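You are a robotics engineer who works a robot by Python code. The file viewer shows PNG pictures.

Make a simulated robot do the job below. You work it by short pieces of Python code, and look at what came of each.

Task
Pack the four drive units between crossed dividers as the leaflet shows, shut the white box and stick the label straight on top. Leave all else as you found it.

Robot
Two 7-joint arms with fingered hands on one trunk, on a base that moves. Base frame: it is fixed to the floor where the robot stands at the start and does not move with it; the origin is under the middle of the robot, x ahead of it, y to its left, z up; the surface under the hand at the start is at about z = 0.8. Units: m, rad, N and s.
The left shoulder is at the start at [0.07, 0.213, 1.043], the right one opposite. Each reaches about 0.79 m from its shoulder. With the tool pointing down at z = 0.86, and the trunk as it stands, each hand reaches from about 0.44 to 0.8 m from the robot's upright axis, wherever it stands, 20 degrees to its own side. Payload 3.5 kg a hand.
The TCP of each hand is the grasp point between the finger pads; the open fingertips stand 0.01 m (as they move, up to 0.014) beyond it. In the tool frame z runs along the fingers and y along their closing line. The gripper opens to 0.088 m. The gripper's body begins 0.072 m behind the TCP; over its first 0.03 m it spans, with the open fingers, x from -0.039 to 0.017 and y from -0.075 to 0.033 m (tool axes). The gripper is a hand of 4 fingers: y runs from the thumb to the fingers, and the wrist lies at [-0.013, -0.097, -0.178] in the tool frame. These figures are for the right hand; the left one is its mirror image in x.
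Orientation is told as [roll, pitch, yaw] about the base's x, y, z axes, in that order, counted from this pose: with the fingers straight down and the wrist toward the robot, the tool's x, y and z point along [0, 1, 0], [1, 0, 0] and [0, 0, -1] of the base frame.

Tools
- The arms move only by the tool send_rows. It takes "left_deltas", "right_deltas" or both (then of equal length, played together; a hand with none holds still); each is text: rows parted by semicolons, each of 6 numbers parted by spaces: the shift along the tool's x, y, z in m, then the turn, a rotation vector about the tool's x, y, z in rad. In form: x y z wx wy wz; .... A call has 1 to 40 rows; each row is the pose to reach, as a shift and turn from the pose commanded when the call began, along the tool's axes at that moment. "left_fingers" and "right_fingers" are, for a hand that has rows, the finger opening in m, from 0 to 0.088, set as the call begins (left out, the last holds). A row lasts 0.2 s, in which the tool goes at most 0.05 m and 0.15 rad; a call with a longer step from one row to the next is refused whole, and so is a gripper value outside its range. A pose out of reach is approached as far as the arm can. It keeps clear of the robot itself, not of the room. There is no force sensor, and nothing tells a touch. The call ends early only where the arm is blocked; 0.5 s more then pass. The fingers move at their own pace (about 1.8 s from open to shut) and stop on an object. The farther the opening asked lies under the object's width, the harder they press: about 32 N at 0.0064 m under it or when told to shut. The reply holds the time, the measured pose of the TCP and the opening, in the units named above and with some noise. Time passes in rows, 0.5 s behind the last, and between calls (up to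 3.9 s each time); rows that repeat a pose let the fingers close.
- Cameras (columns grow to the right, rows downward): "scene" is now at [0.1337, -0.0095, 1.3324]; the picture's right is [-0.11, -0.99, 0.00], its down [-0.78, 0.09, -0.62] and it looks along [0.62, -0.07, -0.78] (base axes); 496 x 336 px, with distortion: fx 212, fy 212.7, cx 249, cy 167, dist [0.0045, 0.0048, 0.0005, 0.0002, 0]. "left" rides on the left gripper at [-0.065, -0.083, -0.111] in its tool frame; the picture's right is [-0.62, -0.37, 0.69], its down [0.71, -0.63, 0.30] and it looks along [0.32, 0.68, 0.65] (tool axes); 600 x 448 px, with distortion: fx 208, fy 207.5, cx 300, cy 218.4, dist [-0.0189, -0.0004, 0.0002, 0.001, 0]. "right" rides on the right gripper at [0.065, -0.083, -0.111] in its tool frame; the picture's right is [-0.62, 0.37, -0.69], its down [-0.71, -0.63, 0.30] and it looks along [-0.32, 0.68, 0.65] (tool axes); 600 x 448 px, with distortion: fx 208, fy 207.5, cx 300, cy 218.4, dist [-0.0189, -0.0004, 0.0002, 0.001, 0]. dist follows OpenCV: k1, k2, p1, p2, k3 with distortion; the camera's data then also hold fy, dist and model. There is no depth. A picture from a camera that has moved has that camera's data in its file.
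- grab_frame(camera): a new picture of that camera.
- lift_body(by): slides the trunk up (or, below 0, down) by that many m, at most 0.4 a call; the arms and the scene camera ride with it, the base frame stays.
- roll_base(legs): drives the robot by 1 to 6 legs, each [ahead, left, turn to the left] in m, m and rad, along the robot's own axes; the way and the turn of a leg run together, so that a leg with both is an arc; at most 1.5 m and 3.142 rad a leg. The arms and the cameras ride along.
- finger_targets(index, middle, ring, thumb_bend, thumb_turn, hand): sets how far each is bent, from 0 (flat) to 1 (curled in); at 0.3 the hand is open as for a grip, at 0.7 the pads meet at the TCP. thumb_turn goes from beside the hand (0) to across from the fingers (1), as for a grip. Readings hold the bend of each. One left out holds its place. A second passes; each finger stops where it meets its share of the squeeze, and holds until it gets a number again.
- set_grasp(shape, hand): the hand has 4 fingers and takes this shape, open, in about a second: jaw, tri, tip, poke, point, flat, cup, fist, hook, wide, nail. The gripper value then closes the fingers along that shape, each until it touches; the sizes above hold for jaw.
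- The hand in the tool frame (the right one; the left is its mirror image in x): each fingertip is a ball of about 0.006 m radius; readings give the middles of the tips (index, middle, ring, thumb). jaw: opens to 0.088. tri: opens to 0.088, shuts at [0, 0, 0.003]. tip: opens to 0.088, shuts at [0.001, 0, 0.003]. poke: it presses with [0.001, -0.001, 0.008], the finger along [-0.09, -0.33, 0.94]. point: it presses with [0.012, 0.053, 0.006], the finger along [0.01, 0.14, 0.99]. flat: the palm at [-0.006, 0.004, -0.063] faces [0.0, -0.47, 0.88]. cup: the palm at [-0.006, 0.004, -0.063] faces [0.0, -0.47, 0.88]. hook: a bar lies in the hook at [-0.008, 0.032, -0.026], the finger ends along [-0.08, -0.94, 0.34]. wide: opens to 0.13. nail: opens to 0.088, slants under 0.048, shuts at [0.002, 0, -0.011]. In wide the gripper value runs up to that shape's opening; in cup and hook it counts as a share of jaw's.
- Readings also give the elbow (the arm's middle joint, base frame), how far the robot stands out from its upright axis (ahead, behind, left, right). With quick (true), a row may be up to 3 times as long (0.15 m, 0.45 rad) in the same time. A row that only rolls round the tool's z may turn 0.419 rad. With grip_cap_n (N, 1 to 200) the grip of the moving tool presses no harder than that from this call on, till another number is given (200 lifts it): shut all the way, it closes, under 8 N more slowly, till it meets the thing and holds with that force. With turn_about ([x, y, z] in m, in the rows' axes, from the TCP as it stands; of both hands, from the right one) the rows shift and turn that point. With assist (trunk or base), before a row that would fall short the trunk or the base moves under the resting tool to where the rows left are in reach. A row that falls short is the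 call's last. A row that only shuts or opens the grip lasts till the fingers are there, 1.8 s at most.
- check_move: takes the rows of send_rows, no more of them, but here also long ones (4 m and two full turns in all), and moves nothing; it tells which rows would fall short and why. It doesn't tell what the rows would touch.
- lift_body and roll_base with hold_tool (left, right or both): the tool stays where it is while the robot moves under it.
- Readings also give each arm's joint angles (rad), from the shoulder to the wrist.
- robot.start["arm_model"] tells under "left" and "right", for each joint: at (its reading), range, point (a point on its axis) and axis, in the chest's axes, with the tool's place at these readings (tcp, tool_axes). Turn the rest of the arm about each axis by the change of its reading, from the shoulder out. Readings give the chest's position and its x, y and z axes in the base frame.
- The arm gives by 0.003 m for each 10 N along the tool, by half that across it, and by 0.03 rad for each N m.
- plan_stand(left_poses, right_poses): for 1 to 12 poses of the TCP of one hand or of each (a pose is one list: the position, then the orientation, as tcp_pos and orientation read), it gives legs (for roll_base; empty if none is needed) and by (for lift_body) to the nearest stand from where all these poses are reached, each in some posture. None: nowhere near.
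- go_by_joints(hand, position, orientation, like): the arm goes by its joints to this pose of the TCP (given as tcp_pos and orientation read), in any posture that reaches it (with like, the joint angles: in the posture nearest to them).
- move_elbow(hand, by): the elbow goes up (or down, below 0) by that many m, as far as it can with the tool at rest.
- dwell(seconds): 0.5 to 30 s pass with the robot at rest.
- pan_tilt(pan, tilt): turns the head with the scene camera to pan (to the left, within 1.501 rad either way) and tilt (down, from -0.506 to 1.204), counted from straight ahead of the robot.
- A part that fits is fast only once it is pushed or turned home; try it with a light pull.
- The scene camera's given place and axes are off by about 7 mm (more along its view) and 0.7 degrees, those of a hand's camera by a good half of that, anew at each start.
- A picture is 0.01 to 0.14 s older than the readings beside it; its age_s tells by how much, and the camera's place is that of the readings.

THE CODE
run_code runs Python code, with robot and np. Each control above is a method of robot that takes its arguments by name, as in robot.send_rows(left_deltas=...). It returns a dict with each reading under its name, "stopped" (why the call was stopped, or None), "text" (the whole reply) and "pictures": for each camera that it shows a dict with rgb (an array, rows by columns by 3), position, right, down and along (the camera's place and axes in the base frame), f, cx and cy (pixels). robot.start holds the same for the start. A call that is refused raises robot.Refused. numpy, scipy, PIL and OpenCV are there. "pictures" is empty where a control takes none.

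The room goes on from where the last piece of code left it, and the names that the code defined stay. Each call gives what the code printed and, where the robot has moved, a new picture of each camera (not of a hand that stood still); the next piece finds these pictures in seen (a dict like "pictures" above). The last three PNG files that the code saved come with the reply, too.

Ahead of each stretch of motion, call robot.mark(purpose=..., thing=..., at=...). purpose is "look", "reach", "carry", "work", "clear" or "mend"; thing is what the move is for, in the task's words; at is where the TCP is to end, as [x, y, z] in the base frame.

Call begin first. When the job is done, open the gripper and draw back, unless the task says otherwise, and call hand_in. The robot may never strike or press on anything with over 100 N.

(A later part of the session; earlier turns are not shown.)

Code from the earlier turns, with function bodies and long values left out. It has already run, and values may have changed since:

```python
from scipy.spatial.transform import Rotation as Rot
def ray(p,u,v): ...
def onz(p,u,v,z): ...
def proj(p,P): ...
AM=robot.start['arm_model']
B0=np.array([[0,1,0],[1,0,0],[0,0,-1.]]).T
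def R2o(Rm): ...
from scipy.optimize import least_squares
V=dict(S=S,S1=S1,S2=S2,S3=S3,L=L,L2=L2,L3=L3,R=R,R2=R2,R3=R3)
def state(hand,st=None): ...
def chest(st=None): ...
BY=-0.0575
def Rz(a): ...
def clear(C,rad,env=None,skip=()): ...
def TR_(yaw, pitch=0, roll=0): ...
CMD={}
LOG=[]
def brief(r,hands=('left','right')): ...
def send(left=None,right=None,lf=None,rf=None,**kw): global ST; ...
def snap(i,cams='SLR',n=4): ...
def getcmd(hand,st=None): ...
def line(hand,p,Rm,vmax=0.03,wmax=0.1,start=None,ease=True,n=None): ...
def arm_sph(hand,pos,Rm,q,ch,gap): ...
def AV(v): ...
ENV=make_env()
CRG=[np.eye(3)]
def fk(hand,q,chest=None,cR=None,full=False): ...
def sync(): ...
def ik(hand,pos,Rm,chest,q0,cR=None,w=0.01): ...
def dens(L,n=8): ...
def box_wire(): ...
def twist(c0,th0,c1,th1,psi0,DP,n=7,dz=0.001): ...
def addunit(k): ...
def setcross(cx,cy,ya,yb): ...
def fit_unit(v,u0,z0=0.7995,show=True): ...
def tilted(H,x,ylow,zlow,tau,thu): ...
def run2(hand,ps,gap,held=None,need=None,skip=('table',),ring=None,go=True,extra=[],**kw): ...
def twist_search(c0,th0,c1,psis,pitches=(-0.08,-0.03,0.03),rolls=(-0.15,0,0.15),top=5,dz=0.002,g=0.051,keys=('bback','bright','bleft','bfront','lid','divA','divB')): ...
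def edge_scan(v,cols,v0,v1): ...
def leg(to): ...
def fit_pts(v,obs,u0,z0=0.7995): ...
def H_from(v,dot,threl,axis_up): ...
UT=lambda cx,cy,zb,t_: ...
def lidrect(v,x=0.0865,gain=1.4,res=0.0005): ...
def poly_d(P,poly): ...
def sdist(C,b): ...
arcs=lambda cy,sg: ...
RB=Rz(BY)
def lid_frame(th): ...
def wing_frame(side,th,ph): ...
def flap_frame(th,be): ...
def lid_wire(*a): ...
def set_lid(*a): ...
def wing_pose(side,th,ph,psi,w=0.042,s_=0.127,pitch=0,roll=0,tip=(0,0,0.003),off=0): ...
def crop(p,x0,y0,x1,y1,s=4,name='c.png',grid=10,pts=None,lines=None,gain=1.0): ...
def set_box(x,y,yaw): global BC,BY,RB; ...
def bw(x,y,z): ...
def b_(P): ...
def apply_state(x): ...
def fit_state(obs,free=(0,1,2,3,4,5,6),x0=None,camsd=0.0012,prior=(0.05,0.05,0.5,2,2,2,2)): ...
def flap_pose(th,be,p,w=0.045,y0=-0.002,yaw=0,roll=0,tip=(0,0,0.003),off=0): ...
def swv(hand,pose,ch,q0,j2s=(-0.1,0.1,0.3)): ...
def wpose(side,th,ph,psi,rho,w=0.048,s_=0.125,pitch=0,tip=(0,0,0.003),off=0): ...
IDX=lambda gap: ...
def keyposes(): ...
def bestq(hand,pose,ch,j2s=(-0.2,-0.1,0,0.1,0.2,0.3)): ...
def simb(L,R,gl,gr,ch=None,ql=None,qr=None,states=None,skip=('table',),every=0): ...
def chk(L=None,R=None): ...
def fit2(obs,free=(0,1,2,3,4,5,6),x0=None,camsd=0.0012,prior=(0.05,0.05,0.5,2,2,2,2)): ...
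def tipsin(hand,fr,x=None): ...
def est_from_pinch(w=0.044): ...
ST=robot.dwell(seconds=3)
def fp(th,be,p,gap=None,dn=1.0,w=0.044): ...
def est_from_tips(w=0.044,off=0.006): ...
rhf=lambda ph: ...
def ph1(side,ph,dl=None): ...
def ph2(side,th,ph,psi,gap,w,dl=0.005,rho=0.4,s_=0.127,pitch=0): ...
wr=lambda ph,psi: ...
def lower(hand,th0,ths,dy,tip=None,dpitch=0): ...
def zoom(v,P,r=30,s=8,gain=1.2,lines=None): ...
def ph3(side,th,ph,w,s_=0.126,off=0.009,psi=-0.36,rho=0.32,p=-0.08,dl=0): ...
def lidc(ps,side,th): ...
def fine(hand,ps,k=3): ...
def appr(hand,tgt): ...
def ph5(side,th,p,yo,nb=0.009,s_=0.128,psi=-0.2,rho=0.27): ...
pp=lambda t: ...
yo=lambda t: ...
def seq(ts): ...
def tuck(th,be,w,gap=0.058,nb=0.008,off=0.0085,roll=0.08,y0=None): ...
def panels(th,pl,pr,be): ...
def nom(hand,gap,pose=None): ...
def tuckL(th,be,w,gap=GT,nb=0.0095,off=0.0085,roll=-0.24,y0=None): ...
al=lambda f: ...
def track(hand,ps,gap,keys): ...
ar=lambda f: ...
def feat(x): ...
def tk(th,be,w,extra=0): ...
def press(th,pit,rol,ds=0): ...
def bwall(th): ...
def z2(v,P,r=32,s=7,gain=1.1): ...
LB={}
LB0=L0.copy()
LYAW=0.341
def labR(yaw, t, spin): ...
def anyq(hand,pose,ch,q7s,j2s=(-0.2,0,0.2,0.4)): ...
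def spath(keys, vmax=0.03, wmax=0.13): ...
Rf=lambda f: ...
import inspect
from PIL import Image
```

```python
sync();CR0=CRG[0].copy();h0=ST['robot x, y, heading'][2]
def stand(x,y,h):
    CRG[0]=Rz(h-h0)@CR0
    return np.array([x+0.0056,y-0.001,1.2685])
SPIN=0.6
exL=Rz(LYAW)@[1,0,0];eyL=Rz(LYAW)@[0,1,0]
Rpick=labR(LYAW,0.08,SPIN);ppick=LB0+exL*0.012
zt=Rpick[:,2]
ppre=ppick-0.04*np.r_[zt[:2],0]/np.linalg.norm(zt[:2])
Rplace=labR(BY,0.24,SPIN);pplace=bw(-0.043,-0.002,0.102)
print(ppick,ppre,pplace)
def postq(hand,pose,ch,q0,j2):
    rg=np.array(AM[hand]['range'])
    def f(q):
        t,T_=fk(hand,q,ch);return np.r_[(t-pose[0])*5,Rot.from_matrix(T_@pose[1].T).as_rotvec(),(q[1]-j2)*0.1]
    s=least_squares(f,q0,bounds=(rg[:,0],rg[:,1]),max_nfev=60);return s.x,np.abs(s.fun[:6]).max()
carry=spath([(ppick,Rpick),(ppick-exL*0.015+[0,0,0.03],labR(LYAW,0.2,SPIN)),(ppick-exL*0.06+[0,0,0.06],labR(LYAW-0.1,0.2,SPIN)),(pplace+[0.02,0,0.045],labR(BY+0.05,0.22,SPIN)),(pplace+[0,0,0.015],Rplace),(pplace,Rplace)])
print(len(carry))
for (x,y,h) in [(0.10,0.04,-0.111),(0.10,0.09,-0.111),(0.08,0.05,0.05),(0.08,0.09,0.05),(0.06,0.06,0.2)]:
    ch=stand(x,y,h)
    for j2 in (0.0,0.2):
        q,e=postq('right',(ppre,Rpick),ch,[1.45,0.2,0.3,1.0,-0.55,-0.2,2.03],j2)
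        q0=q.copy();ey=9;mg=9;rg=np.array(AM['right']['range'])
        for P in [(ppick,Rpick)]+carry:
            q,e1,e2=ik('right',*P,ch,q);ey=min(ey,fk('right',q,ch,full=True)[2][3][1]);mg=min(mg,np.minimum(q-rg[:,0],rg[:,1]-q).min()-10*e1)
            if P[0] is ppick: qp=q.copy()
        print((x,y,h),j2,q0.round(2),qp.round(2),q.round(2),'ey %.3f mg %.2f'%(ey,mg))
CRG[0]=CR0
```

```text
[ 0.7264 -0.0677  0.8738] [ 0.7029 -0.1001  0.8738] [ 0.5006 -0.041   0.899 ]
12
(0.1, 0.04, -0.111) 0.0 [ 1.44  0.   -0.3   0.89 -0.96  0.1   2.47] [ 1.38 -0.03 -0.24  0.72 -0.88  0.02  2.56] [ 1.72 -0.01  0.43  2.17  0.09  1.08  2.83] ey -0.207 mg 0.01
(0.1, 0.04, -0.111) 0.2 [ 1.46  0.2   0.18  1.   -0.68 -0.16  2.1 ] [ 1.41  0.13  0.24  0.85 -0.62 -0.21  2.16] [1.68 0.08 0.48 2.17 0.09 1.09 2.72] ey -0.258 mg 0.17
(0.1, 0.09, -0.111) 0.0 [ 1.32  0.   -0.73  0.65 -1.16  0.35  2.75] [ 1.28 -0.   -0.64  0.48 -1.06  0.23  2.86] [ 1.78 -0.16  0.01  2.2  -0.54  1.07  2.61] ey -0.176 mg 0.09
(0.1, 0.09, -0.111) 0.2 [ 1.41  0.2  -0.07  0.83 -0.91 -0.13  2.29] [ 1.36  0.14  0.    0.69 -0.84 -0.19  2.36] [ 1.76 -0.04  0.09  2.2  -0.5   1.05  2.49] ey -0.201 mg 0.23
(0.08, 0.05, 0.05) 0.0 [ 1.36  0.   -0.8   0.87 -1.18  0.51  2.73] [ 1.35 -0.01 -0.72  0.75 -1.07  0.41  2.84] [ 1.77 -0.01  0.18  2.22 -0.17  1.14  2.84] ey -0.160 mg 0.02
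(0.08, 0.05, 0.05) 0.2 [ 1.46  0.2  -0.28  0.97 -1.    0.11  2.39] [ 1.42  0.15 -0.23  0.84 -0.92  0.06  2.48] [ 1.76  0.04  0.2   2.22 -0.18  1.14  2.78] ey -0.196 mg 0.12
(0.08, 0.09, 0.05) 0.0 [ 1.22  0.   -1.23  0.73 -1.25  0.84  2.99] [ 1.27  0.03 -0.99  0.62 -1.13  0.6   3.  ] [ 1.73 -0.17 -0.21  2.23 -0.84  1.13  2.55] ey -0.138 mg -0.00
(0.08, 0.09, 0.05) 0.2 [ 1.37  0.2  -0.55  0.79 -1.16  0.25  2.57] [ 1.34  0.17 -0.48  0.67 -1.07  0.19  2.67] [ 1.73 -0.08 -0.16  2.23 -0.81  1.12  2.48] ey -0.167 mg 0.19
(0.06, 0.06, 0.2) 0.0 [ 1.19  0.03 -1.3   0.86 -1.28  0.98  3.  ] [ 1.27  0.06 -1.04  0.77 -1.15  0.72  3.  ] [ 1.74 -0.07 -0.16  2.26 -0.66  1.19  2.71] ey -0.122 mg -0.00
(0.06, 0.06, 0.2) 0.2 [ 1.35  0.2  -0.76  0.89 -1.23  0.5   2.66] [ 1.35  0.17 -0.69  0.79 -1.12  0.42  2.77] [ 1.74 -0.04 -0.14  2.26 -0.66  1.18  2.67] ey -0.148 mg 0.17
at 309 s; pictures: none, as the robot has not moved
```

```python
CRG[0]=CR0
BT=(0.108,0.10,-0.111);sh=np.array([BT[0]-0.0042,BT[1]-0.0489,0])
pR0,RR0=CMD['right'];pL0,RL0=CMD['left'];exB=RB[:,0];eyB=RB[:,1]
Rmid=Rot.from_matrix(RR0);rv=(Rmid.inv()*Rot.from_matrix(Rpick)).as_rotvec();print('turn',np.linalg.norm(rv))
Rs=lambda t:(Rmid*Rot.from_rotvec(rv*t)).as_matrix()
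pR1=np.array([0.685,-0.085,0.955])-sh
R1=spath([(pR0,RR0),(pR0+exB*0.012+[0,0,0.012],RR0),(pR0+exB*0.012+[0,0,0.06],Rs(0.03)),(pR1,Rs(0.15))],0.03,0.13)
Lw=(np.array([0.555,0.045,0.965]),TR_(-0.62,0,-0.15))
L1=line('left',Lw[0]-sh,Lw[1],n=len(R1))
print(len(R1))
ql,qr=simb(L1,R1,0.03,0.02)
ch=stand(*BT)
# after base move
Ra=(R1[-1][0]+sh,R1[-1][1]);La=(L1[-1][0]+sh,L1[-1][1])
pA=ppre+[-0.004,-0.005,0.05]
R2=spath([Ra,(0.5*Ra[0]+0.5*pA+[0,0,0.01],Rs(0.6)),(pA,Rs(0.95)),(ppre,Rpick)],0.03,0.14)
print(len(R2))
ql2,qr2=simb([La],R2,0.0,0.026,ch,ql,qr,every=4)
ql3,qr3=simb([La],[(ppick,Rpick)]+carry,0.0,0.0,ch,ql2,qr2,skip=('table','label'),every=4)
CRG[0]=CR0
```

```text
turn 2.1709847643023847
8
left {'lid': (0.0222, 7, 0), 'bfront': (0.0252, 21, 0), 'flap': (0.0253, 21, 0), 'uFL': (0.0315, 7, 0), 'uFR': (0.0416, 0, 0)} margin 0.42
right {'wall': (-0.0062, 58, 7), 'bback': (-0.0042, 23, 0), 'lid': (-0.0038, 24, 0), 'divA': (0.0081, 22, 0), 'uRR': (0.0168, 24, 0)} margin 0.51
hands (0.069, (4, 45), 0) elbow y -0.313 [ 2.02  0.16  0.66  2.    0.27  0.43 -0.42] [ 1.83  0.43  0.31  1.44 -0.38 -0.05  0.05]
16
0 [ 2.02  0.16  0.66  2.    0.27  0.43 -0.42] [ 1.83  0.44  0.32  1.44 -0.37 -0.06  0.09]
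4 [ 2.02  0.16  0.66  2.    0.27  0.43 -0.42] [ 1.76  0.51  0.45  1.39 -0.26 -0.18  0.51]
8 [ 2.02  0.16  0.66  2.    0.27  0.43 -0.42] [ 1.68  0.59  0.59  1.35 -0.16 -0.29  0.94]
12 [ 2.02  0.16  0.66  2.    0.27  0.43 -0.42] [ 1.54  0.64  0.76  1.28 -0.1  -0.37  1.37]
15 [ 2.02  0.16  0.66  2.    0.27  0.43 -0.42] [ 1.33  0.56  0.85  1.07 -0.15 -0.43  1.49]
left {'leaflet': (0.0618, 37, 0), 'lid': (0.0815, 7, 0), 'bleft': (0.0838, 7, 15), 'wingL': (0.0839, 7, 0), 'uFL': (0.0935, 0, 15)} margin 0.51
right {'wall': (0.0035, 58, 12), 'label': (0.0137, 0, 14), 'lid': (0.018, 34, 15), 'bback': (0.0183, 34, 15), 'bright': (0.0272, 34, 15)} margin 0.84
hands (0.139, (3, 22), 0) elbow y -0.306 [ 2.02  0.16  0.66  2.    0.27  0.43 -0.42] [ 1.33  0.56  0.85  1.07 -0.15 -0.43  1.49]
0 [ 2.02  0.16  0.66  2.    0.27  0.43 -0.42] [ 1.31  0.45  0.88  0.96 -0.12 -0.44  1.53]
4 [ 2.02  0.16  0.66  2.    0.27  0.43 -0.42] [ 1.62  0.71  0.8   1.55  0.07 -0.18  1.62]
8 [ 2.02  0.16  0.66  2.    0.27  0.43 -0.42] [1.59 0.82 0.81 2.17 0.08 0.65 1.85]
12 [ 2.02  0.16  0.66  2.    0.27  0.43 -0.42] [ 1.35  0.74  0.74  2.23 -0.26  0.97  1.72]
left {'leaflet': (0.0618, 37, 0), 'lid': (0.0815, 7, 0), 'bleft': (0.0838, 7, 12), 'wingL': (0.0839, 7, 0), 'uFL': (0.0935, 0, 12)} margin 0.51
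right {'wall': (-0.0374, 58, 7), 'lid': (0.0029, 3, 12), 'bar': (0.0042, 0, 0), 'flap': (0.0075, 5, 12), 'bfront': (0.0076, 5, 12)} margin 0.20
hands (0.066, (0, 7), 9) elbow y -0.346 [ 2.02  0.16  0.66  2.    0.27  0.43 -0.42] [ 1.35  0.74  0.74  2.23 -0.26  0.97  1.72]
at 309 s; pictures: none, as the robot has not moved
```

```python
def simq(qa,qb,ch,gap,other=None,n=14,hand='right',pr=True):
    W={};ey=9;hh=9
    for i,t in enumerate(np.linspace(0,1,n)):
        q=qa+(qb-qa)*t;p,Rm=fk(hand,q,ch);C,rad=arm_sph(hand,p,Rm,q,ch,gap);ey=min(ey,fk(hand,q,ch,full=True)[2][3][1])
        for k,b in ENV.items():
            d=sdist(C,b)-rad;j=int(d.argmin())
            if k not in W or d[j]<W[k][0]: W[k]=(round(float(d[j]),4),j,i)
        if other is not None: hh=min(hh,(np.linalg.norm(C[:,None]-other[0][None],axis=2)-rad[:,None]-other[1][None]).min())
        if pr and i%3==0: print(i,p.round(3))
    print(dict(sorted(W.items(),key=lambda kv:kv[1][0])[:5]),'ey %.3f hh %.3f'%(ey,hh))
CRG[0]=CR0;chN=chest()[0]
BT=(0.108,0.10,-0.111);sh=np.array([BT[0]-0.0042,BT[1]-0.0489,0])
R1=spath([(pR0,RR0),(pR0+exB*0.012+[0,0,0.012],RR0),(pR0+exB*0.014+[0,0,0.07],RR0)],0.03,0.13)
L1=line('left',Lw[0]-sh,Lw[1],n=len(R1));print(len(R1))
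ql,qr=simb(L1,R1,0.03,0.02)
oth=arm_sph('left',*L1[-1],ql,chN,0.0)
ch=stand(*BT)
pA=ppre+[-0.006,-0.008,0.075]
for j2 in (0.2,0.3):
    CRG[0]=CR0
    qA,e=postq('right',(pA,Rpick),ch,[1.45,0.2,0.3,1.0,-0.55,-0.2,2.03],j2);print('qA',qA.round(2),e)
    simq(qr,qA,chN,0.026,oth,pr=j2==0.2)
    R2=spath([(pA,Rpick),(ppre+[-0.003,-0.004,0.012],Rpick),(ppre,Rpick)],0.03,0.14)
    La=(L1[-1][0]+sh,L1[-1][1])
    ql2,qr2=simb([La],R2,0.0,0.026,ch,ql,qA)
    ql3,qr3=simb([La],[(ppick,Rpick)]+carry,0.0,0.0,ch,ql2,qr2,skip=('table','label'))
CRG[0]=CR0
```

```text
5
left {'lid': (0.0258, 7, 0), 'bfront': (0.0289, 21, 0), 'flap': (0.0292, 21, 0), 'uFL': (0.0351, 7, 0), 'uFR': (0.0443, 0, 0)} margin 0.43
right {'bback': (-0.0061, 23, 0), 'lid': (-0.0057, 24, 0), 'divA': (0.0058, 22, 0), 'uRR': (0.0145, 24, 0), 'uRL': (0.0182, 22, 0)} margin 0.51
hands (0.067, (4, 45), 0) elbow y -0.236 [ 2.02  0.16  0.67  2.    0.27  0.43 -0.42] [ 1.57  0.15  0.35  0.89 -0.38 -0.15 -0.03]
qA [ 1.71  0.2  -0.2   1.2  -0.99 -0.08  2.23] 2.0261570199409107e-13
0 [ 0.658 -0.077  0.919]
3 [ 0.641 -0.08   0.927]
6 [ 0.626 -0.094  0.936]
9 [ 0.613 -0.117  0.943]
12 [ 0.599 -0.148  0.948]
{'wall': (-0.0073, 68, 13), 'lid': (0.0274, 10, 10), 'wingR': (0.0305, 10, 11), 'bback': (0.0328, 10, 10), 'bright': (0.0331, 10, 11)} ey -0.265 hh 0.098
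left {'leaflet': (0.0618, 37, 0), 'lid': (0.0815, 7, 0), 'bleft': (0.0838, 7, 4), 'wingL': (0.0839, 7, 0), 'uFL': (0.0935, 0, 4)} margin 0.51
right {'label': (0.0171, 0, 3), 'bback': (0.0176, 33, 3), 'lid': (0.018, 34, 4), 'bright': (0.0272, 34, 4), 'wingR': (0.0277, 34, 3)} margin 0.48
hands (0.179, (3, 21), 0) elbow y -0.217 [ 2.02  0.16  0.67  2.    0.27  0.43 -0.42] [ 1.42  0.22 -0.09  0.87 -0.94 -0.11  2.27]
left {'leaflet': (0.0618, 37, 0), 'lid': (0.0815, 7, 0), 'bleft': (0.0838, 7, 12), 'wingL': (0.0839, 7, 0), 'uFL': (0.0935, 0, 12)} margin 0.51
right {'lid': (0.0029, 3, 12), 'bar': (0.0042, 0, 0), 'flap': (0.0075, 5, 12), 'bfront': (0.0076, 5, 12), 'uFR': (0.012, 3, 12)} margin 0.21
hands (0.066, (0, 7), 9) elbow y -0.197 [ 2.02  0.16  0.67  2.    0.27  0.43 -0.42] [ 1.74 -0.02  0.02  2.22 -0.67  1.06  2.35]
qA [ 1.73  0.3  -0.02  1.25 -0.83 -0.18  2.1 ] 2.220446049250313e-15
{'wall': (-0.0076, 68, 13), 'lid': (0.029, 10, 11), 'wingR': (0.032, 10, 11), 'bback': (0.0345, 10, 11), 'bright': (0.0345, 10, 11)} ey -0.288 hh 0.098
left {'leaflet': (0.0618, 37, 0), 'lid': (0.0815, 7, 0), 'bleft': (0.0838, 7, 4), 'wingL': (0.0839, 7, 0), 'uFL': (0.0935, 0, 4)} margin 0.51
right {'label': (0.0171, 0, 3), 'bback': (0.0176, 33, 3), 'lid': (0.018, 34, 4), 'bright': (0.0272, 34, 4), 'wingR': (0.0277, 34, 3)} margin 0.63
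hands (0.179, (3, 21), 0) elbow y -0.237 [ 2.02  0.16  0.67  2.    0.27  0.43 -0.42] [ 1.44  0.29  0.08  0.93 -0.82 -0.21  2.13]
left {'leaflet': (0.0618, 37, 0), 'lid': (0.0815, 7, 0), 'bleft': (0.0838, 7, 12), 'wingL': (0.0839, 7, 0), 'uFL': (0.0935, 0, 12)} margin 0.51
right {'lid': (0.0029, 3, 12), 'bar': (0.0042, 0, 0), 'flap': (0.0075, 5, 12), 'bfront': (0.0076, 5, 12), 'uFR': (0.012, 3, 12)} margin 0.20
hands (0.066, (0, 7), 9) elbow y -0.219 [ 2.02  0.16  0.67  2.    0.27  0.43 -0.42] [ 1.71  0.13  0.12  2.23 -0.61  1.04  2.23]
at 309 s; pictures: none, as the robot has not moved
```

```python
CRG[0]=CR0
q=qr.copy();ch=stand(*BT);CRG[0]=CR0
for t in np.linspace(0,1,9):
    c=chN+(ch-chN)*t;q,e1,e2=ik('right',*R1[-1],c,q)
    C,rad=arm_sph('right',*R1[-1],q,c,0.026)
    print(q.round(2),fk('right',q,c,full=True)[2][3].round(3),clear(C,rad))
qH=q.copy()
oth=arm_sph('left',*La,ql,ch,0.0)
for dz in (0.075,0.055):
    pA=ppre+[-0.004,-0.005,dz]
    qA,e=postq('right',(pA,Rpick),ch,[1.45,0.2,0.3,1.0,-0.55,-0.2,2.03],0.27);print('qA',qA.round(2),e)
    simq(qH,qA,ch,0.026,oth)
```

```text
[ 1.57  0.15  0.35  0.89 -0.38 -0.15 -0.03] [ 0.342 -0.236  1.239] {'lid': (0.036, 21), 'bback': (0.041, 21), 'label': (0.048, 7)}
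[ 1.61  0.18  0.34  1.   -0.4  -0.1  -0.06] [ 0.354 -0.239  1.251] {'lid': (0.036, 21), 'bback': (0.041, 21), 'label': (0.048, 7)}
[ 1.64  0.21  0.32  1.09 -0.42 -0.05 -0.08] [ 0.365 -0.241  1.261] {'lid': (0.036, 21), 'bback': (0.041, 21), 'label': (0.048, 7)}
[ 1.67  0.24  0.3   1.17 -0.43 -0.02 -0.11] [ 0.375 -0.243  1.27 ] {'lid': (0.036, 21), 'bback': (0.041, 21), 'label': (0.048, 7)}
[ 1.7   0.26  0.28  1.25 -0.45  0.02 -0.14] [ 0.385 -0.244  1.278] {'lid': (0.036, 21), 'bback': (0.041, 21), 'label': (0.048, 7)}
[ 1.73  0.29  0.26  1.32 -0.47  0.05 -0.17] [ 0.395 -0.245  1.284] {'lid': (0.036, 21), 'bback': (0.041, 21), 'label': (0.048, 7)}
[ 1.75  0.31  0.24  1.39 -0.49  0.08 -0.2 ] [ 0.405 -0.246  1.29 ] {'lid': (0.036, 21), 'bback': (0.041, 21), 'label': (0.048, 7)}
[ 1.77  0.34  0.22  1.45 -0.51  0.1  -0.24] [ 0.414 -0.247  1.295] {'lid': (0.036, 21), 'bback': (0.041, 21), 'label': (0.048, 7)}
[ 1.79  0.36  0.2   1.5  -0.53  0.12 -0.27] [ 0.423 -0.248  1.3  ] {'lid': (0.036, 21), 'bback': (0.041, 21), 'label': (0.048, 7)}
qA [ 1.72  0.27 -0.06  1.23 -0.87 -0.16  2.14] 5.792418483892295e-11
0 [ 0.658 -0.077  0.919]
3 [ 0.666 -0.075  0.931]
6 [ 0.677 -0.08   0.942]
9 [ 0.688 -0.089  0.949]
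12 [ 0.697 -0.101  0.95 ]
{'lid': (0.0356, 21, 0), 'bback': (0.0406, 21, 0), 'label': (0.0477, 7, 0), 'wall': (0.0496, 68, 13), 'uRL': (0.0531, 21, 0)} ey -0.248 hh 0.105
qA [ 1.65  0.27 -0.04  1.16 -0.87 -0.16  2.14] 1.1102230246251565e-15
0 [ 0.658 -0.077  0.919]
3 [ 0.667 -0.076  0.926]
6 [ 0.678 -0.081  0.933]
9 [ 0.689 -0.09   0.935]
12 [ 0.697 -0.101  0.932]
{'label': (0.0348, 1, 13), 'lid': (0.0356, 21, 0), 'bback': (0.0406, 21, 0), 'wingR': (0.0489, 33, 13), 'wall': (0.0496, 68, 13)} ey -0.248 hh 0.105
at 309 s; pictures: none, as the robot has not moved
```

```python
CRG[0]=CR0
print(sorted({tuple(np.round(r['robot x, y, heading'],2)) for r in LOG if 'robot x, y, heading' in r}))
Lw=(np.array([0.57,0.05,0.965]),TR_(-0.62,0,-0.15))
R1=spath([(pR0,RR0),(pR0+exB*0.012+[0,0,0.008],RR0),(pR0+exB*0.015+[0,0,0.07],RR0)],0.025,0.13)
L1=line('left',Lw[0]-sh,Lw[1],n=len(R1));print(len(R1))
track('right',R1,0.0,['bback','lid','label'])
t=chk(L1,R1)
if t.startswith('every'):
    robot.mark(purpose='clear',thing='white box',at=[float(v) for v in R1[-1][0]])
    send(L1,R1,lf=0.0)
```

```text
[(np.float64(0.0), np.float64(0.05), np.float64(-0.11)), (np.float64(0.12), np.float64(0.05), np.float64(-0.1)), (np.float64(0.13), np.float64(0.05), np.float64(-0.18)), (np.float64(0.25), np.float64(0.01), np.float64(0.0)), (np.float64(0.26), np.float64(0.02), np.float64(-0.18)), (np.float64(0.26), np.float64(0.13), np.float64(-0.48))]
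5
0 {'bback': 0.002, 'lid': 0.003, 'label': 0.038}; 1 {'bback': 0.012, 'lid': 0.012, 'label': 0.038}; 2 {'bback': 0.024, 'lid': 0.022, 'label': 0.045}; 3 {'bback': 0.038, 'lid': 0.034, 'label': 0.051}; 4 {'bback': 0.046, 'lid': 0.041, 'label': 0.056}; 
every row is in reach
left fingertips at the last pose, as now bent (base frame): [[0.49, -0.027, 0.962], [0.499, -0.016, 0.96], [0.478, 0.025, 1.009], [0.438, 0.019, 0.963]]
right fingertips at the last pose, as now bent (base frame): [[0.66, -0.07, 0.921], [0.66, -0.081, 0.913], [0.657, -0.127, 0.952], [0.656, -0.077, 0.918]]
t 310.1 stopped None chest [0.0097, 0.0481, 1.2685]
left [0.4665, -0.0019, 0.9654] [-0.15, 0.001, -0.617] gap 0.0221 q [2.037, 0.169, 0.632, 1.97, 0.236, 0.386, -0.44] elbow [0.3721, 0.2546, 1.3776]
right [0.658, -0.078, 0.9194] [0.618, -0.03, 0.043] gap 0.0 q [1.58, 0.15, 0.346, 0.911, -0.387, -0.14, -0.026] elbow [0.3394, -0.2356, 1.243]
 err left [ 0.0003 -0.0008  0.0004] [0.001 0.001 0.003]
 err right [-0.0014 -0.001   0.0004] [-0.002 -0.     0.001]
at 310 s; pictures: scene, right, left
```

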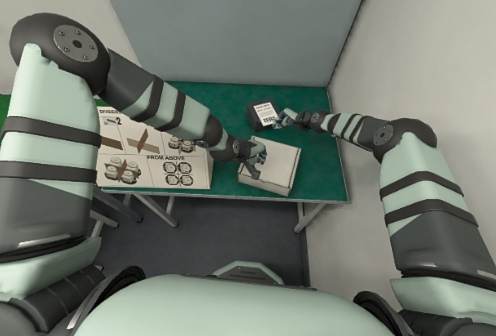

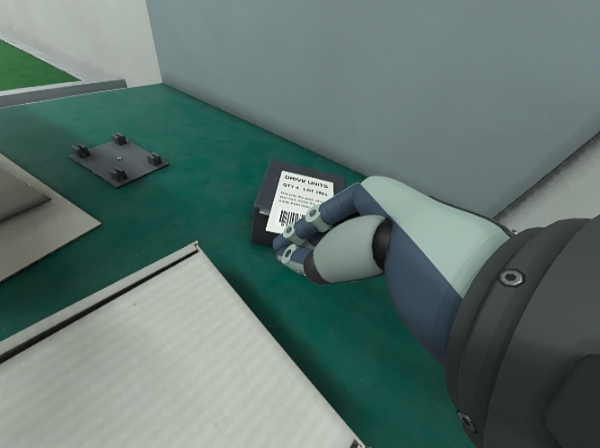

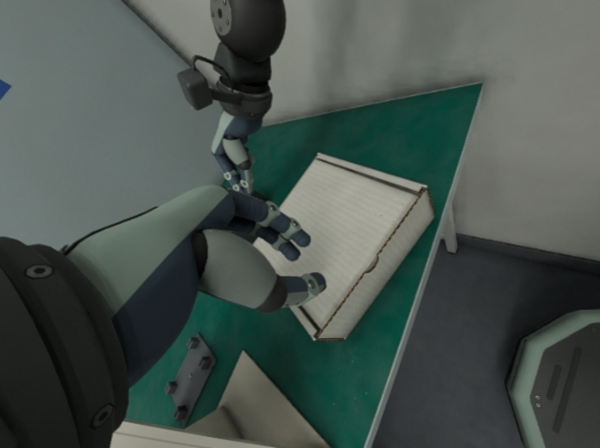

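```python
snap(107,'SLR',3)
ql=np.array(ST['left_joint angles']);C,rad=arm_sph('left',*CMD['left'],ql,chest()[0],0.0)
cl=[clear(C+sh*t,rad) for t in (0,.5,1)];print(cl)
lg=leg(BT);print(lg)
if min(list(c.values())[0][0] for c in cl)>0.04:
    robot.mark(purpose='reach',thing='label',at=[float(v) for v in CMD['right'][0]])
    r=robot.roll_base(legs=[lg],hold_tool='right');ST=r;LOG.append(r);brief(r,['left','right']);print(r['robot x, y, heading'],r['stopped'])
    getcmd('left');getcmd('right');sync()
```

```text
[{'lid': (0.081, 7), 'bfront': (0.084, 7), 'flap': (0.084, 7)}, {'lid': (0.08, 7), 'wingL': (0.084, 7), 'bleft': (0.085, 7)}, {'leaflet': (0.049, 37), 'lid': (0.083, 0), 'bleft': (0.085, 7)}]
[0.09751181409996357, 0.06218429151268144, 0.0]
t 313.8 stopped None chest [0.1126, 0.0951, 1.2673]
left [0.5696, 0.0477, 0.9663] [-0.149, 0.003, -0.616] gap 0.0 q [2.037, 0.169, 0.632, 1.972, 0.236, 0.386, -0.438] elbow [0.4779, 0.3048, 1.381]
right [0.6581, -0.08, 0.921] [0.619, -0.031, 0.043] gap 0.0 q [1.803, 0.356, 0.183, 1.52, -0.538, 0.129, -0.267] elbow [0.4201, -0.2504, 1.303]
[0.1108, 0.0991, -0.106] None
left cmd [0.5703 0.0474 0.9659] [-0.1501  0.0012 -0.6161]
right cmd [ 0.6592 -0.0794  0.92  ] [ 0.6186 -0.031   0.0439]
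at 314 s; pictures: scene, left
```

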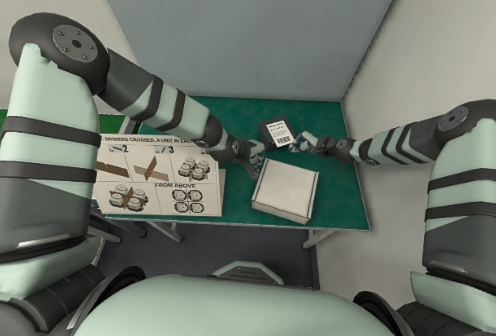

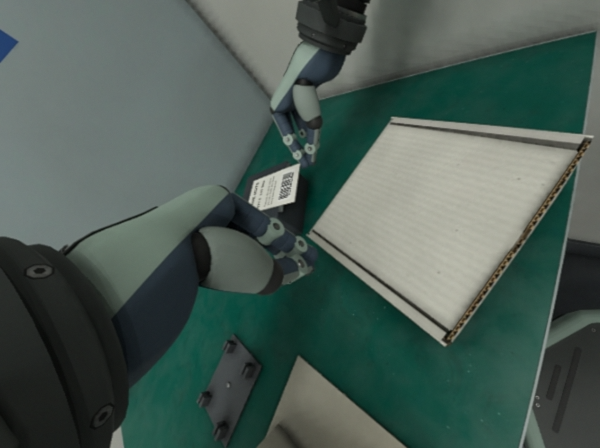

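```python
snap(108,'SLR',4)
LBq=lambda:np.array([LB['TL'],LB['TR'],LB['BR'],LB['BL'],LB['TL']])
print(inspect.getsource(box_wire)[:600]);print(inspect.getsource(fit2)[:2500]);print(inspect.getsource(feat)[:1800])
crop(AV('L108'),230,130,350,250,8,'a.png',pts=LBq())
crop(AV('L108'),290,100,600,370,4,'b.png',lines=box_wire())
crop(AV('S108'),235,105,335,235,8,'c.png',pts=LBq(),lines=box_wire())
```

```text
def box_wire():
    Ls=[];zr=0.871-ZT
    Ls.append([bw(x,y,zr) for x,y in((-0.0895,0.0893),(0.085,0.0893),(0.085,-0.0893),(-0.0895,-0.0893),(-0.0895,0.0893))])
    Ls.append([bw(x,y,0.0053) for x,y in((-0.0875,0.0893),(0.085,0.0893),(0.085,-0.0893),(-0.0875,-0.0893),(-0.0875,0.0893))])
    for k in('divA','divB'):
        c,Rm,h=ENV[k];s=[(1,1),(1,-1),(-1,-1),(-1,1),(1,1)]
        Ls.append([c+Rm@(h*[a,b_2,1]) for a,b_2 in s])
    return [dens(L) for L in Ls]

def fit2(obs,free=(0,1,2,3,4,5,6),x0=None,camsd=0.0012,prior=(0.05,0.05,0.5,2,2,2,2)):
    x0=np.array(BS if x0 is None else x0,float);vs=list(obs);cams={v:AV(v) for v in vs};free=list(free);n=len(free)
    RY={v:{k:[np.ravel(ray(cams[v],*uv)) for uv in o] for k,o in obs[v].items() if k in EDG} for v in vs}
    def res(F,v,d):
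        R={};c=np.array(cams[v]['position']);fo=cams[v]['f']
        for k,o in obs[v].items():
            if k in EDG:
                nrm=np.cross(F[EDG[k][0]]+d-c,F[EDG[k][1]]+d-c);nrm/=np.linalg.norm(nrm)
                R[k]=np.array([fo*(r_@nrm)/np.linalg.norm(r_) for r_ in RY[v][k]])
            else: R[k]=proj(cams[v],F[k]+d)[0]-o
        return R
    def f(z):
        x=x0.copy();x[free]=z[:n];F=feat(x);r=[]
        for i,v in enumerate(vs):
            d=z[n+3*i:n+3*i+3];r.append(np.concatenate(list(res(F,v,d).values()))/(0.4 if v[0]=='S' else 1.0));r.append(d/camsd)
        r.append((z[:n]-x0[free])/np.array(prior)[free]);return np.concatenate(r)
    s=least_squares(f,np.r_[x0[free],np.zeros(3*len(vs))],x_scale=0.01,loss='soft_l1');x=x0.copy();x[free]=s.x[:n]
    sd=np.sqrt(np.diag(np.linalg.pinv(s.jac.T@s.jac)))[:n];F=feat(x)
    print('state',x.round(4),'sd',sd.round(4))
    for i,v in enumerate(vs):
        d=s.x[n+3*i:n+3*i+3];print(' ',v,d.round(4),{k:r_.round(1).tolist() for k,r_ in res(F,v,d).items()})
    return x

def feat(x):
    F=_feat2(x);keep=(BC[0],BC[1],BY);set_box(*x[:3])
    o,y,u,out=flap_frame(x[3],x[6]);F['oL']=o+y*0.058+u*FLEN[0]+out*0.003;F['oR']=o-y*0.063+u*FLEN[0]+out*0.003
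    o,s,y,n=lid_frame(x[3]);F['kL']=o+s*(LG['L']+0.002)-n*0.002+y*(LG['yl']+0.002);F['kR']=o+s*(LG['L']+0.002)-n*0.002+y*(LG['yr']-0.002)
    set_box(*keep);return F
at 314 s; pictures: a.png, b.png, c.png
```

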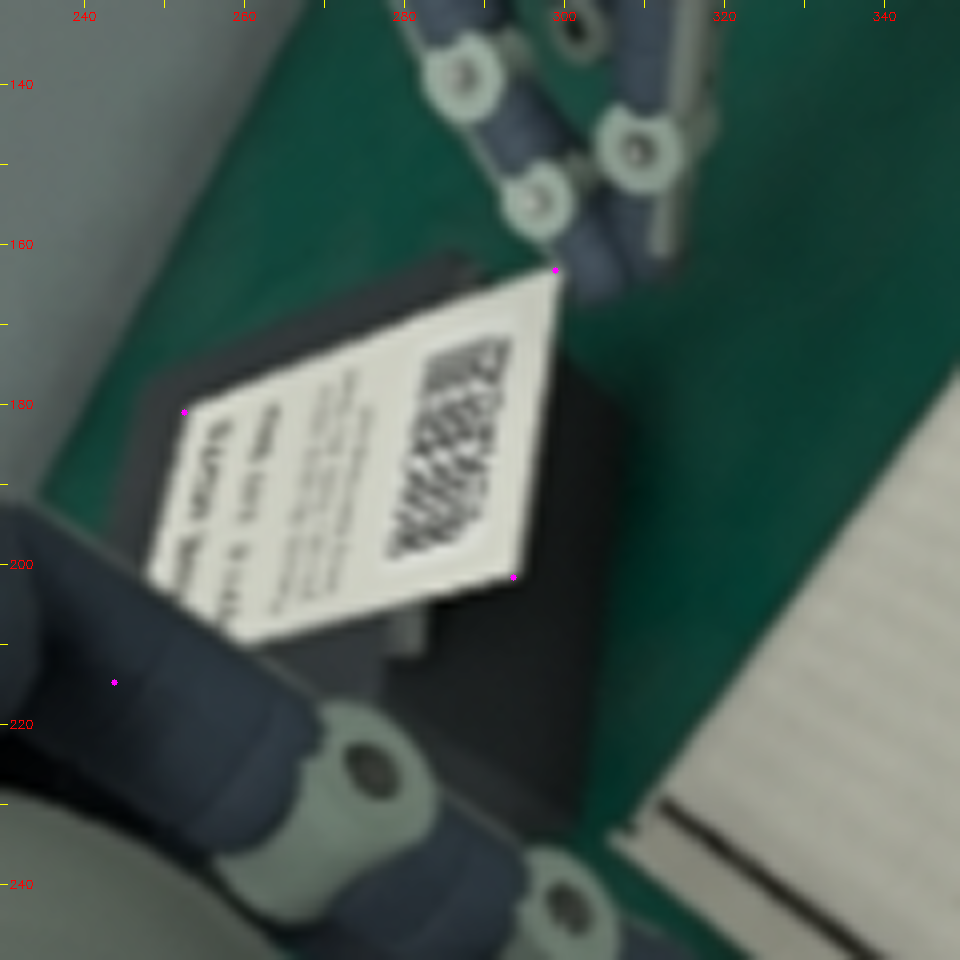

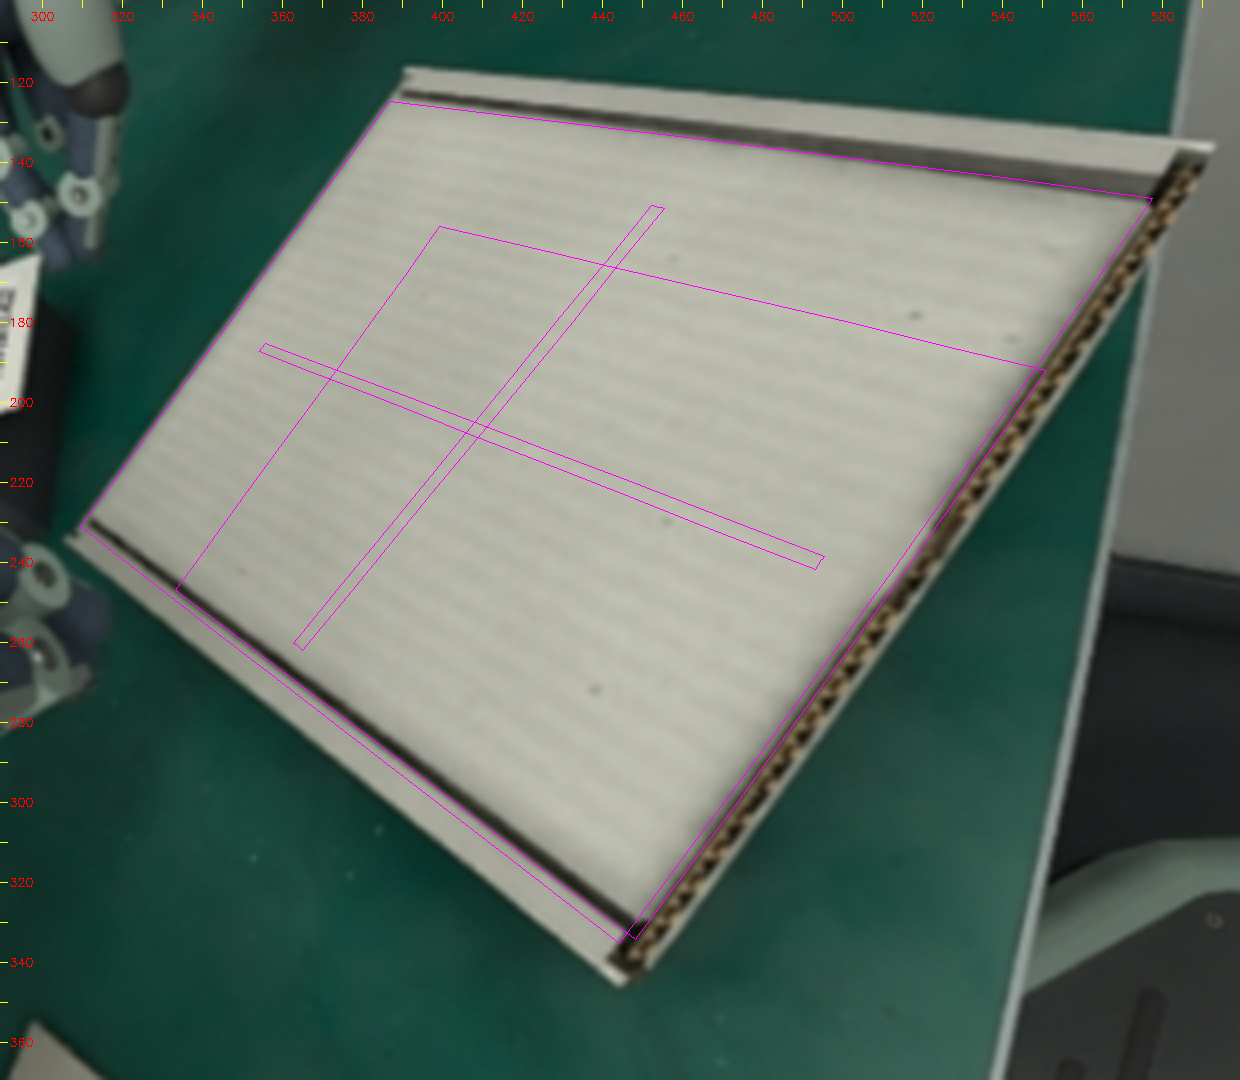

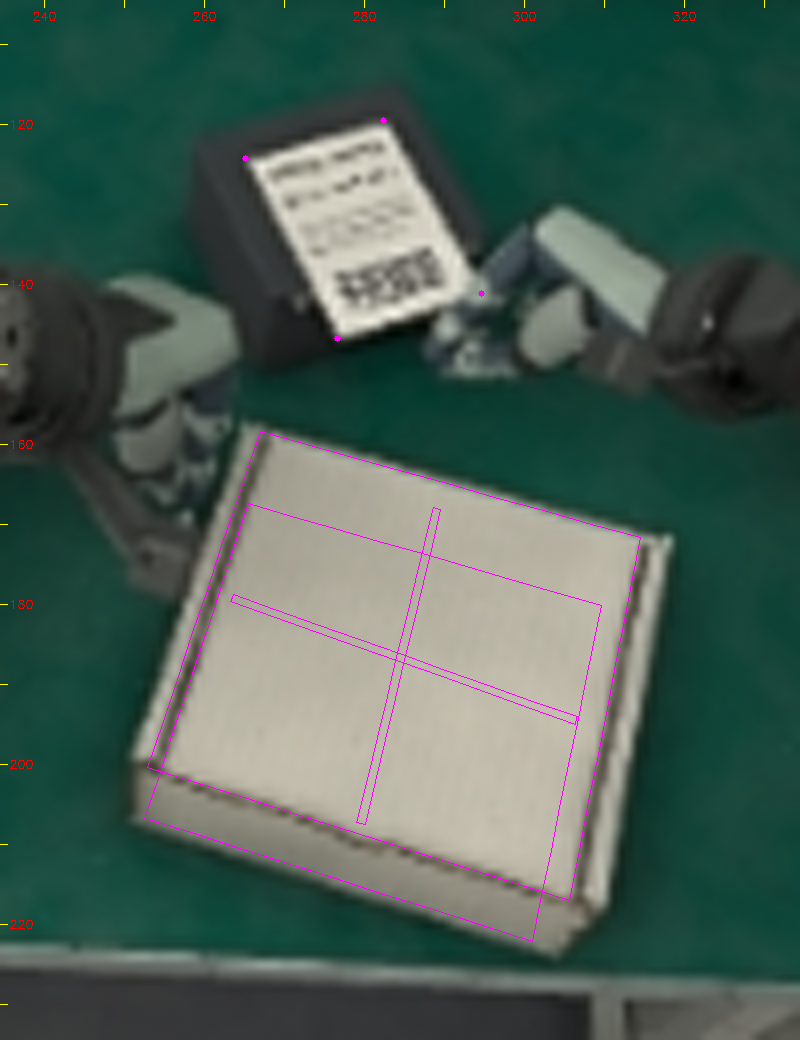

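```python
ch=chest()[0];qH=np.array(ST['right_joint angles'])
pA=ppre+[-0.004,-0.005,0.068]
qA,e=postq('right',(pA,Rpick),ch,[1.45,0.2,0.3,1.0,-0.55,-0.2,2.03],0.27);print('qA',qA.round(2),e)
oth=arm_sph('left',*CMD['left'],np.array(ST['left_joint angles']),ch,0.0)
simq(qH,qA,ch,0.0,oth)
o=R2o(Rpick);print(o,np.abs(Rot.from_euler('xyz',o).as_matrix()@B0-Rpick).max())
robot.mark(purpose='reach',thing='label',at=[float(v) for v in pA])
r=robot.go_by_joints(hand='right',position=[float(v) for v in pA],orientation=[float(v) for v in o],like=[float(v) for v in qA]);ST=r;LOG.append(r);brief(r,['left','right'])
print(r['text'][:300])
getcmd('left');getcmd('right');sync()
```

```text
qA [ 1.7   0.27 -0.04  1.22 -0.85 -0.16  2.13] 1.354472090042691e-12
0 [ 0.657 -0.08   0.923]
3 [ 0.665 -0.078  0.932]
6 [ 0.676 -0.082  0.941]
9 [ 0.688 -0.09   0.946]
12 [ 0.697 -0.101  0.944]
{'lid': (0.0438, 21, 0), 'bback': (0.0482, 21, 0), 'wall': (0.0495, 68, 13), 'wingR': (0.0587, 33, 13), 'label': (0.0587, 1, 13)} ey -0.250 hh 0.113
[-0.6     1.4908 -2.8006] 3.3306690738754696e-16
t 316.9 stopped None chest [0.1131, 0.0952, 1.2674]
left [0.5708, 0.0469, 0.9655] [-0.149, 0.004, -0.616] gap 0.0 q [2.037, 0.169, 0.632, 1.97, 0.236, 0.386, -0.438] elbow [0.4779, 0.3048, 1.381]
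right [0.6981, -0.107, 0.9437] [-0.622, 1.489, -2.823] gap 0.0 q [1.716, 0.267, -0.051, 1.237, -0.859, -0.15, 2.128] elbow [0.4294, -0.2352, 1.2838]
clock: 316.9
left_tcp_pos: [0.5708, 0.0469, 0.9655]
left_orientation: [-0.149, 0.004, -0.616]
left_finger_gap: 0.0
left_shape: tri
left_bend: [0.71, 0.72, 1.0, 0.7, 1.0]
left_fingertips: [[-0.0068, -0.0002, 0.0035], [0.0083, 0.0011, 0.002], [0.0213, -0.0026, -0.0553], [0.001, -0.0044, 0.002]]
left_j
left cmd [0.5706 0.0471 0.9661] [-0.15    0.0014 -0.6159]
right cmd [ 0.6987 -0.1049  0.9416] [-0.599   1.4908 -2.7995]
at 318 s; pictures: scene, right
```

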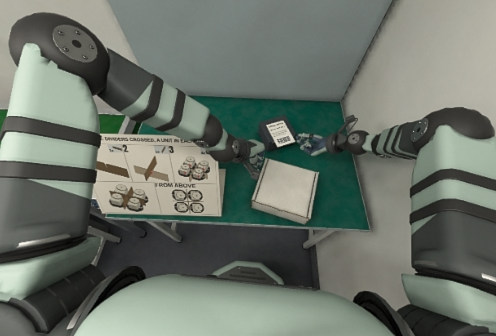

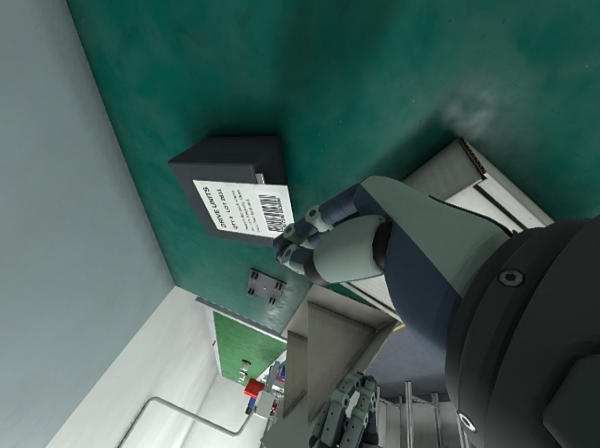

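```python
snap(109,'SLR',4)
crop(AV('R109'),160,125,330,265,7,'a.png',pts=LBq())
crop(AV('R106'),260,100,400,220,8,'b.png',pts=LBq())
print(state('right')[0],CMD['right'][0])
```

```text
[ 0.6981 -0.107   0.9437] [ 0.6987 -0.1049  0.9416]
at 323 s; pictures: a.png, b.png
```

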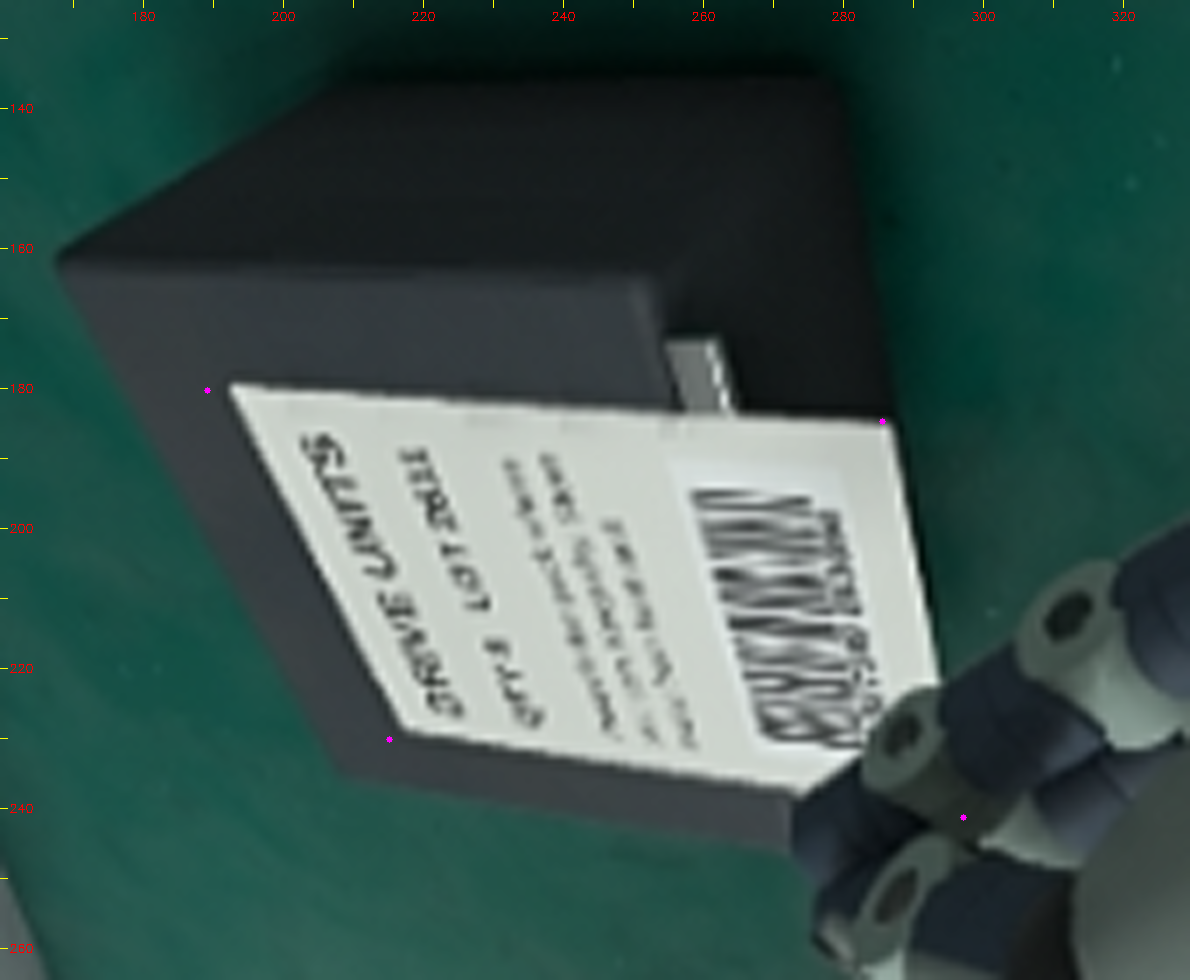

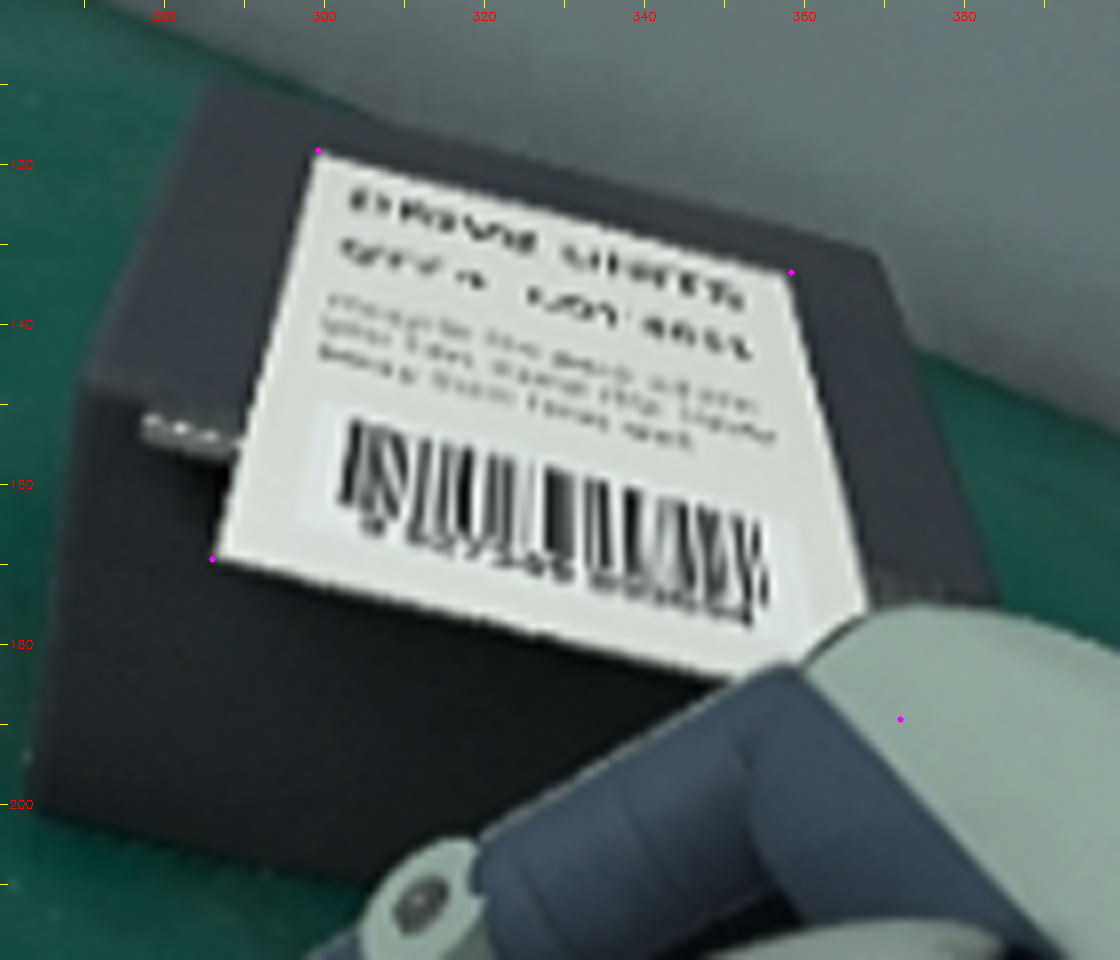

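```python
def labpts(x):
    c=np.array(x[:3]);Rl=Rz(x[3])@Rot.from_rotvec([0,x[6],0]).as_matrix()@Rot.from_rotvec([x[7],0,0]).as_matrix();Ln,Wd=x[4],x[5]
    return {'BL':c+Rl@[0,Wd/2,0],'BR':c+Rl@[0,-Wd/2,0],'TL':c+Rl@[Ln,Wd/2,0],'TR':c+Rl@[Ln,-Wd/2,0]}
LEDG={'eL':('BL','TL'),'eR':('BR','TR'),'eT':('TL','TR'),'eB':('BL','BR')}
def fitlab(obs,x0,free,camsd=0.0012):
    x0=np.array(x0,float);vs=list(obs);cams={v:AV(v) for v in vs};n=len(free);free=list(free)
    def res(F,v,d):
        R={};c=np.array(cams[v]['position']);fo=cams[v]['f']
        for k,o in obs[v].items():
            if k in LEDG:
                nrm=np.cross(F[LEDG[k][0]]+d-c,F[LEDG[k][1]]+d-c);nrm/=np.linalg.norm(nrm)
                rs=[np.ravel(ray(cams[v],*uv)) for uv in o];R[k]=np.array([fo*(r_@nrm)/np.linalg.norm(r_) for r_ in rs])
            else: R[k]=proj(cams[v],F[k]+d)[0]-o
        return R
    def f(z):
        x=x0.copy();x[free]=z[:n];F=labpts(x);r=[]
        for i,v in enumerate(vs):
            d=z[n+3*i:n+3*i+3];r+=[np.concatenate(list(res(F,v,d).values()))/0.5,d/camsd]
        return np.concatenate(r)
    s=least_squares(f,np.r_[x0[free],np.zeros(3*len(vs))],x_scale=0.01);x=x0.copy();x[free]=s.x[:n];F=labpts(x)
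    print('label',x.round(4),'sd',np.sqrt(np.diag(np.linalg.pinv(s.jac.T@s.jac)))[:n].round(4))
    for i,v in enumerate(vs):
        d=s.x[n+3*i:n+3*i+3];print(' ',v,d.round(4),{k:r_.round(1).tolist() for k,r_ in res(F,v,d).items()})
    return x
obs={'R109':{'TR':(192.4,179.2),'TL':(217.4,228.6),'BR':(286.9,185.2)},
     'R106':{'TL':(299,118.3),'TR':(358.4,133.7),'BL':(286.2,169.2)},
     'L108':{'TR':(252.5,180.7),'BR':(299.5,162.9),'BL':(294.5,201.7)}}
XL=fitlab(obs,[*LB0,LYAW,0.1168,0.0775,0,0],range(6))
XL2=fitlab(obs,[*LB0,LYAW,0.1168,0.0775,0,0],range(8))
for k,(u,v) in {'barR front':(261.8,172.8),'barR back':(254.5,173.2)}.items():
    P=onz(AV('R109'),u,v,XL[2]-0.001);print(k,(np.ravel(P)-XL[:3])@Rz(XL[3]))
```

```text
label [ 0.7135 -0.0719  0.8739  0.3395  0.1171  0.0772  0.      0.    ] sd [0.0011 0.0008 0.0011 0.0034 0.0009 0.0007]
  R109 [ 0.0006  0.0003 -0.0019] {'TR': [-0.5, 0.3], 'TL': [-0.2, 0.4], 'BR': [0.6, -0.4]}
  R106 [-0.0004 -0.0004  0.0013] {'TL': [0.0, 0.5], 'TR': [-0.2, 0.4], 'BL': [0.1, -0.5]}
  L108 [-0.0002  0.0001  0.0005] {'TR': [0.8, 0.7], 'BR': [0.1, -0.2], 'BL': [-0.6, -0.3]}
label [ 0.7142 -0.0717  0.8733  0.3361  0.1156  0.0768 -0.0107 -0.0121] sd [0.0011 0.0008 0.0012 0.0038 0.0012 0.0007 0.007  0.0073]
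  R109 [ 0.0002 -0.     -0.0017] {'TR': [-0.5, 0.6], 'TL': [0.0, 0.2], 'BR': [0.4, -0.4]}
  R106 [0.0001 0.0001 0.0011] {'TL': [0.2, 0.6], 'TR': [-0.1, -0.2], 'BL': [-0.1, -0.1]}
  L108 [-0.0003 -0.0001  0.0005] {'TR': [0.8, 0.2], 'BR': [-0.1, 0.0], 'BL': [-0.5, -0.1]}
barR front [ 0.0246 -0.0508 -0.001 ]
barR back [ 0.0327 -0.0501 -0.001 ]
at 323 s; pictures: none, as the robot has not moved
```

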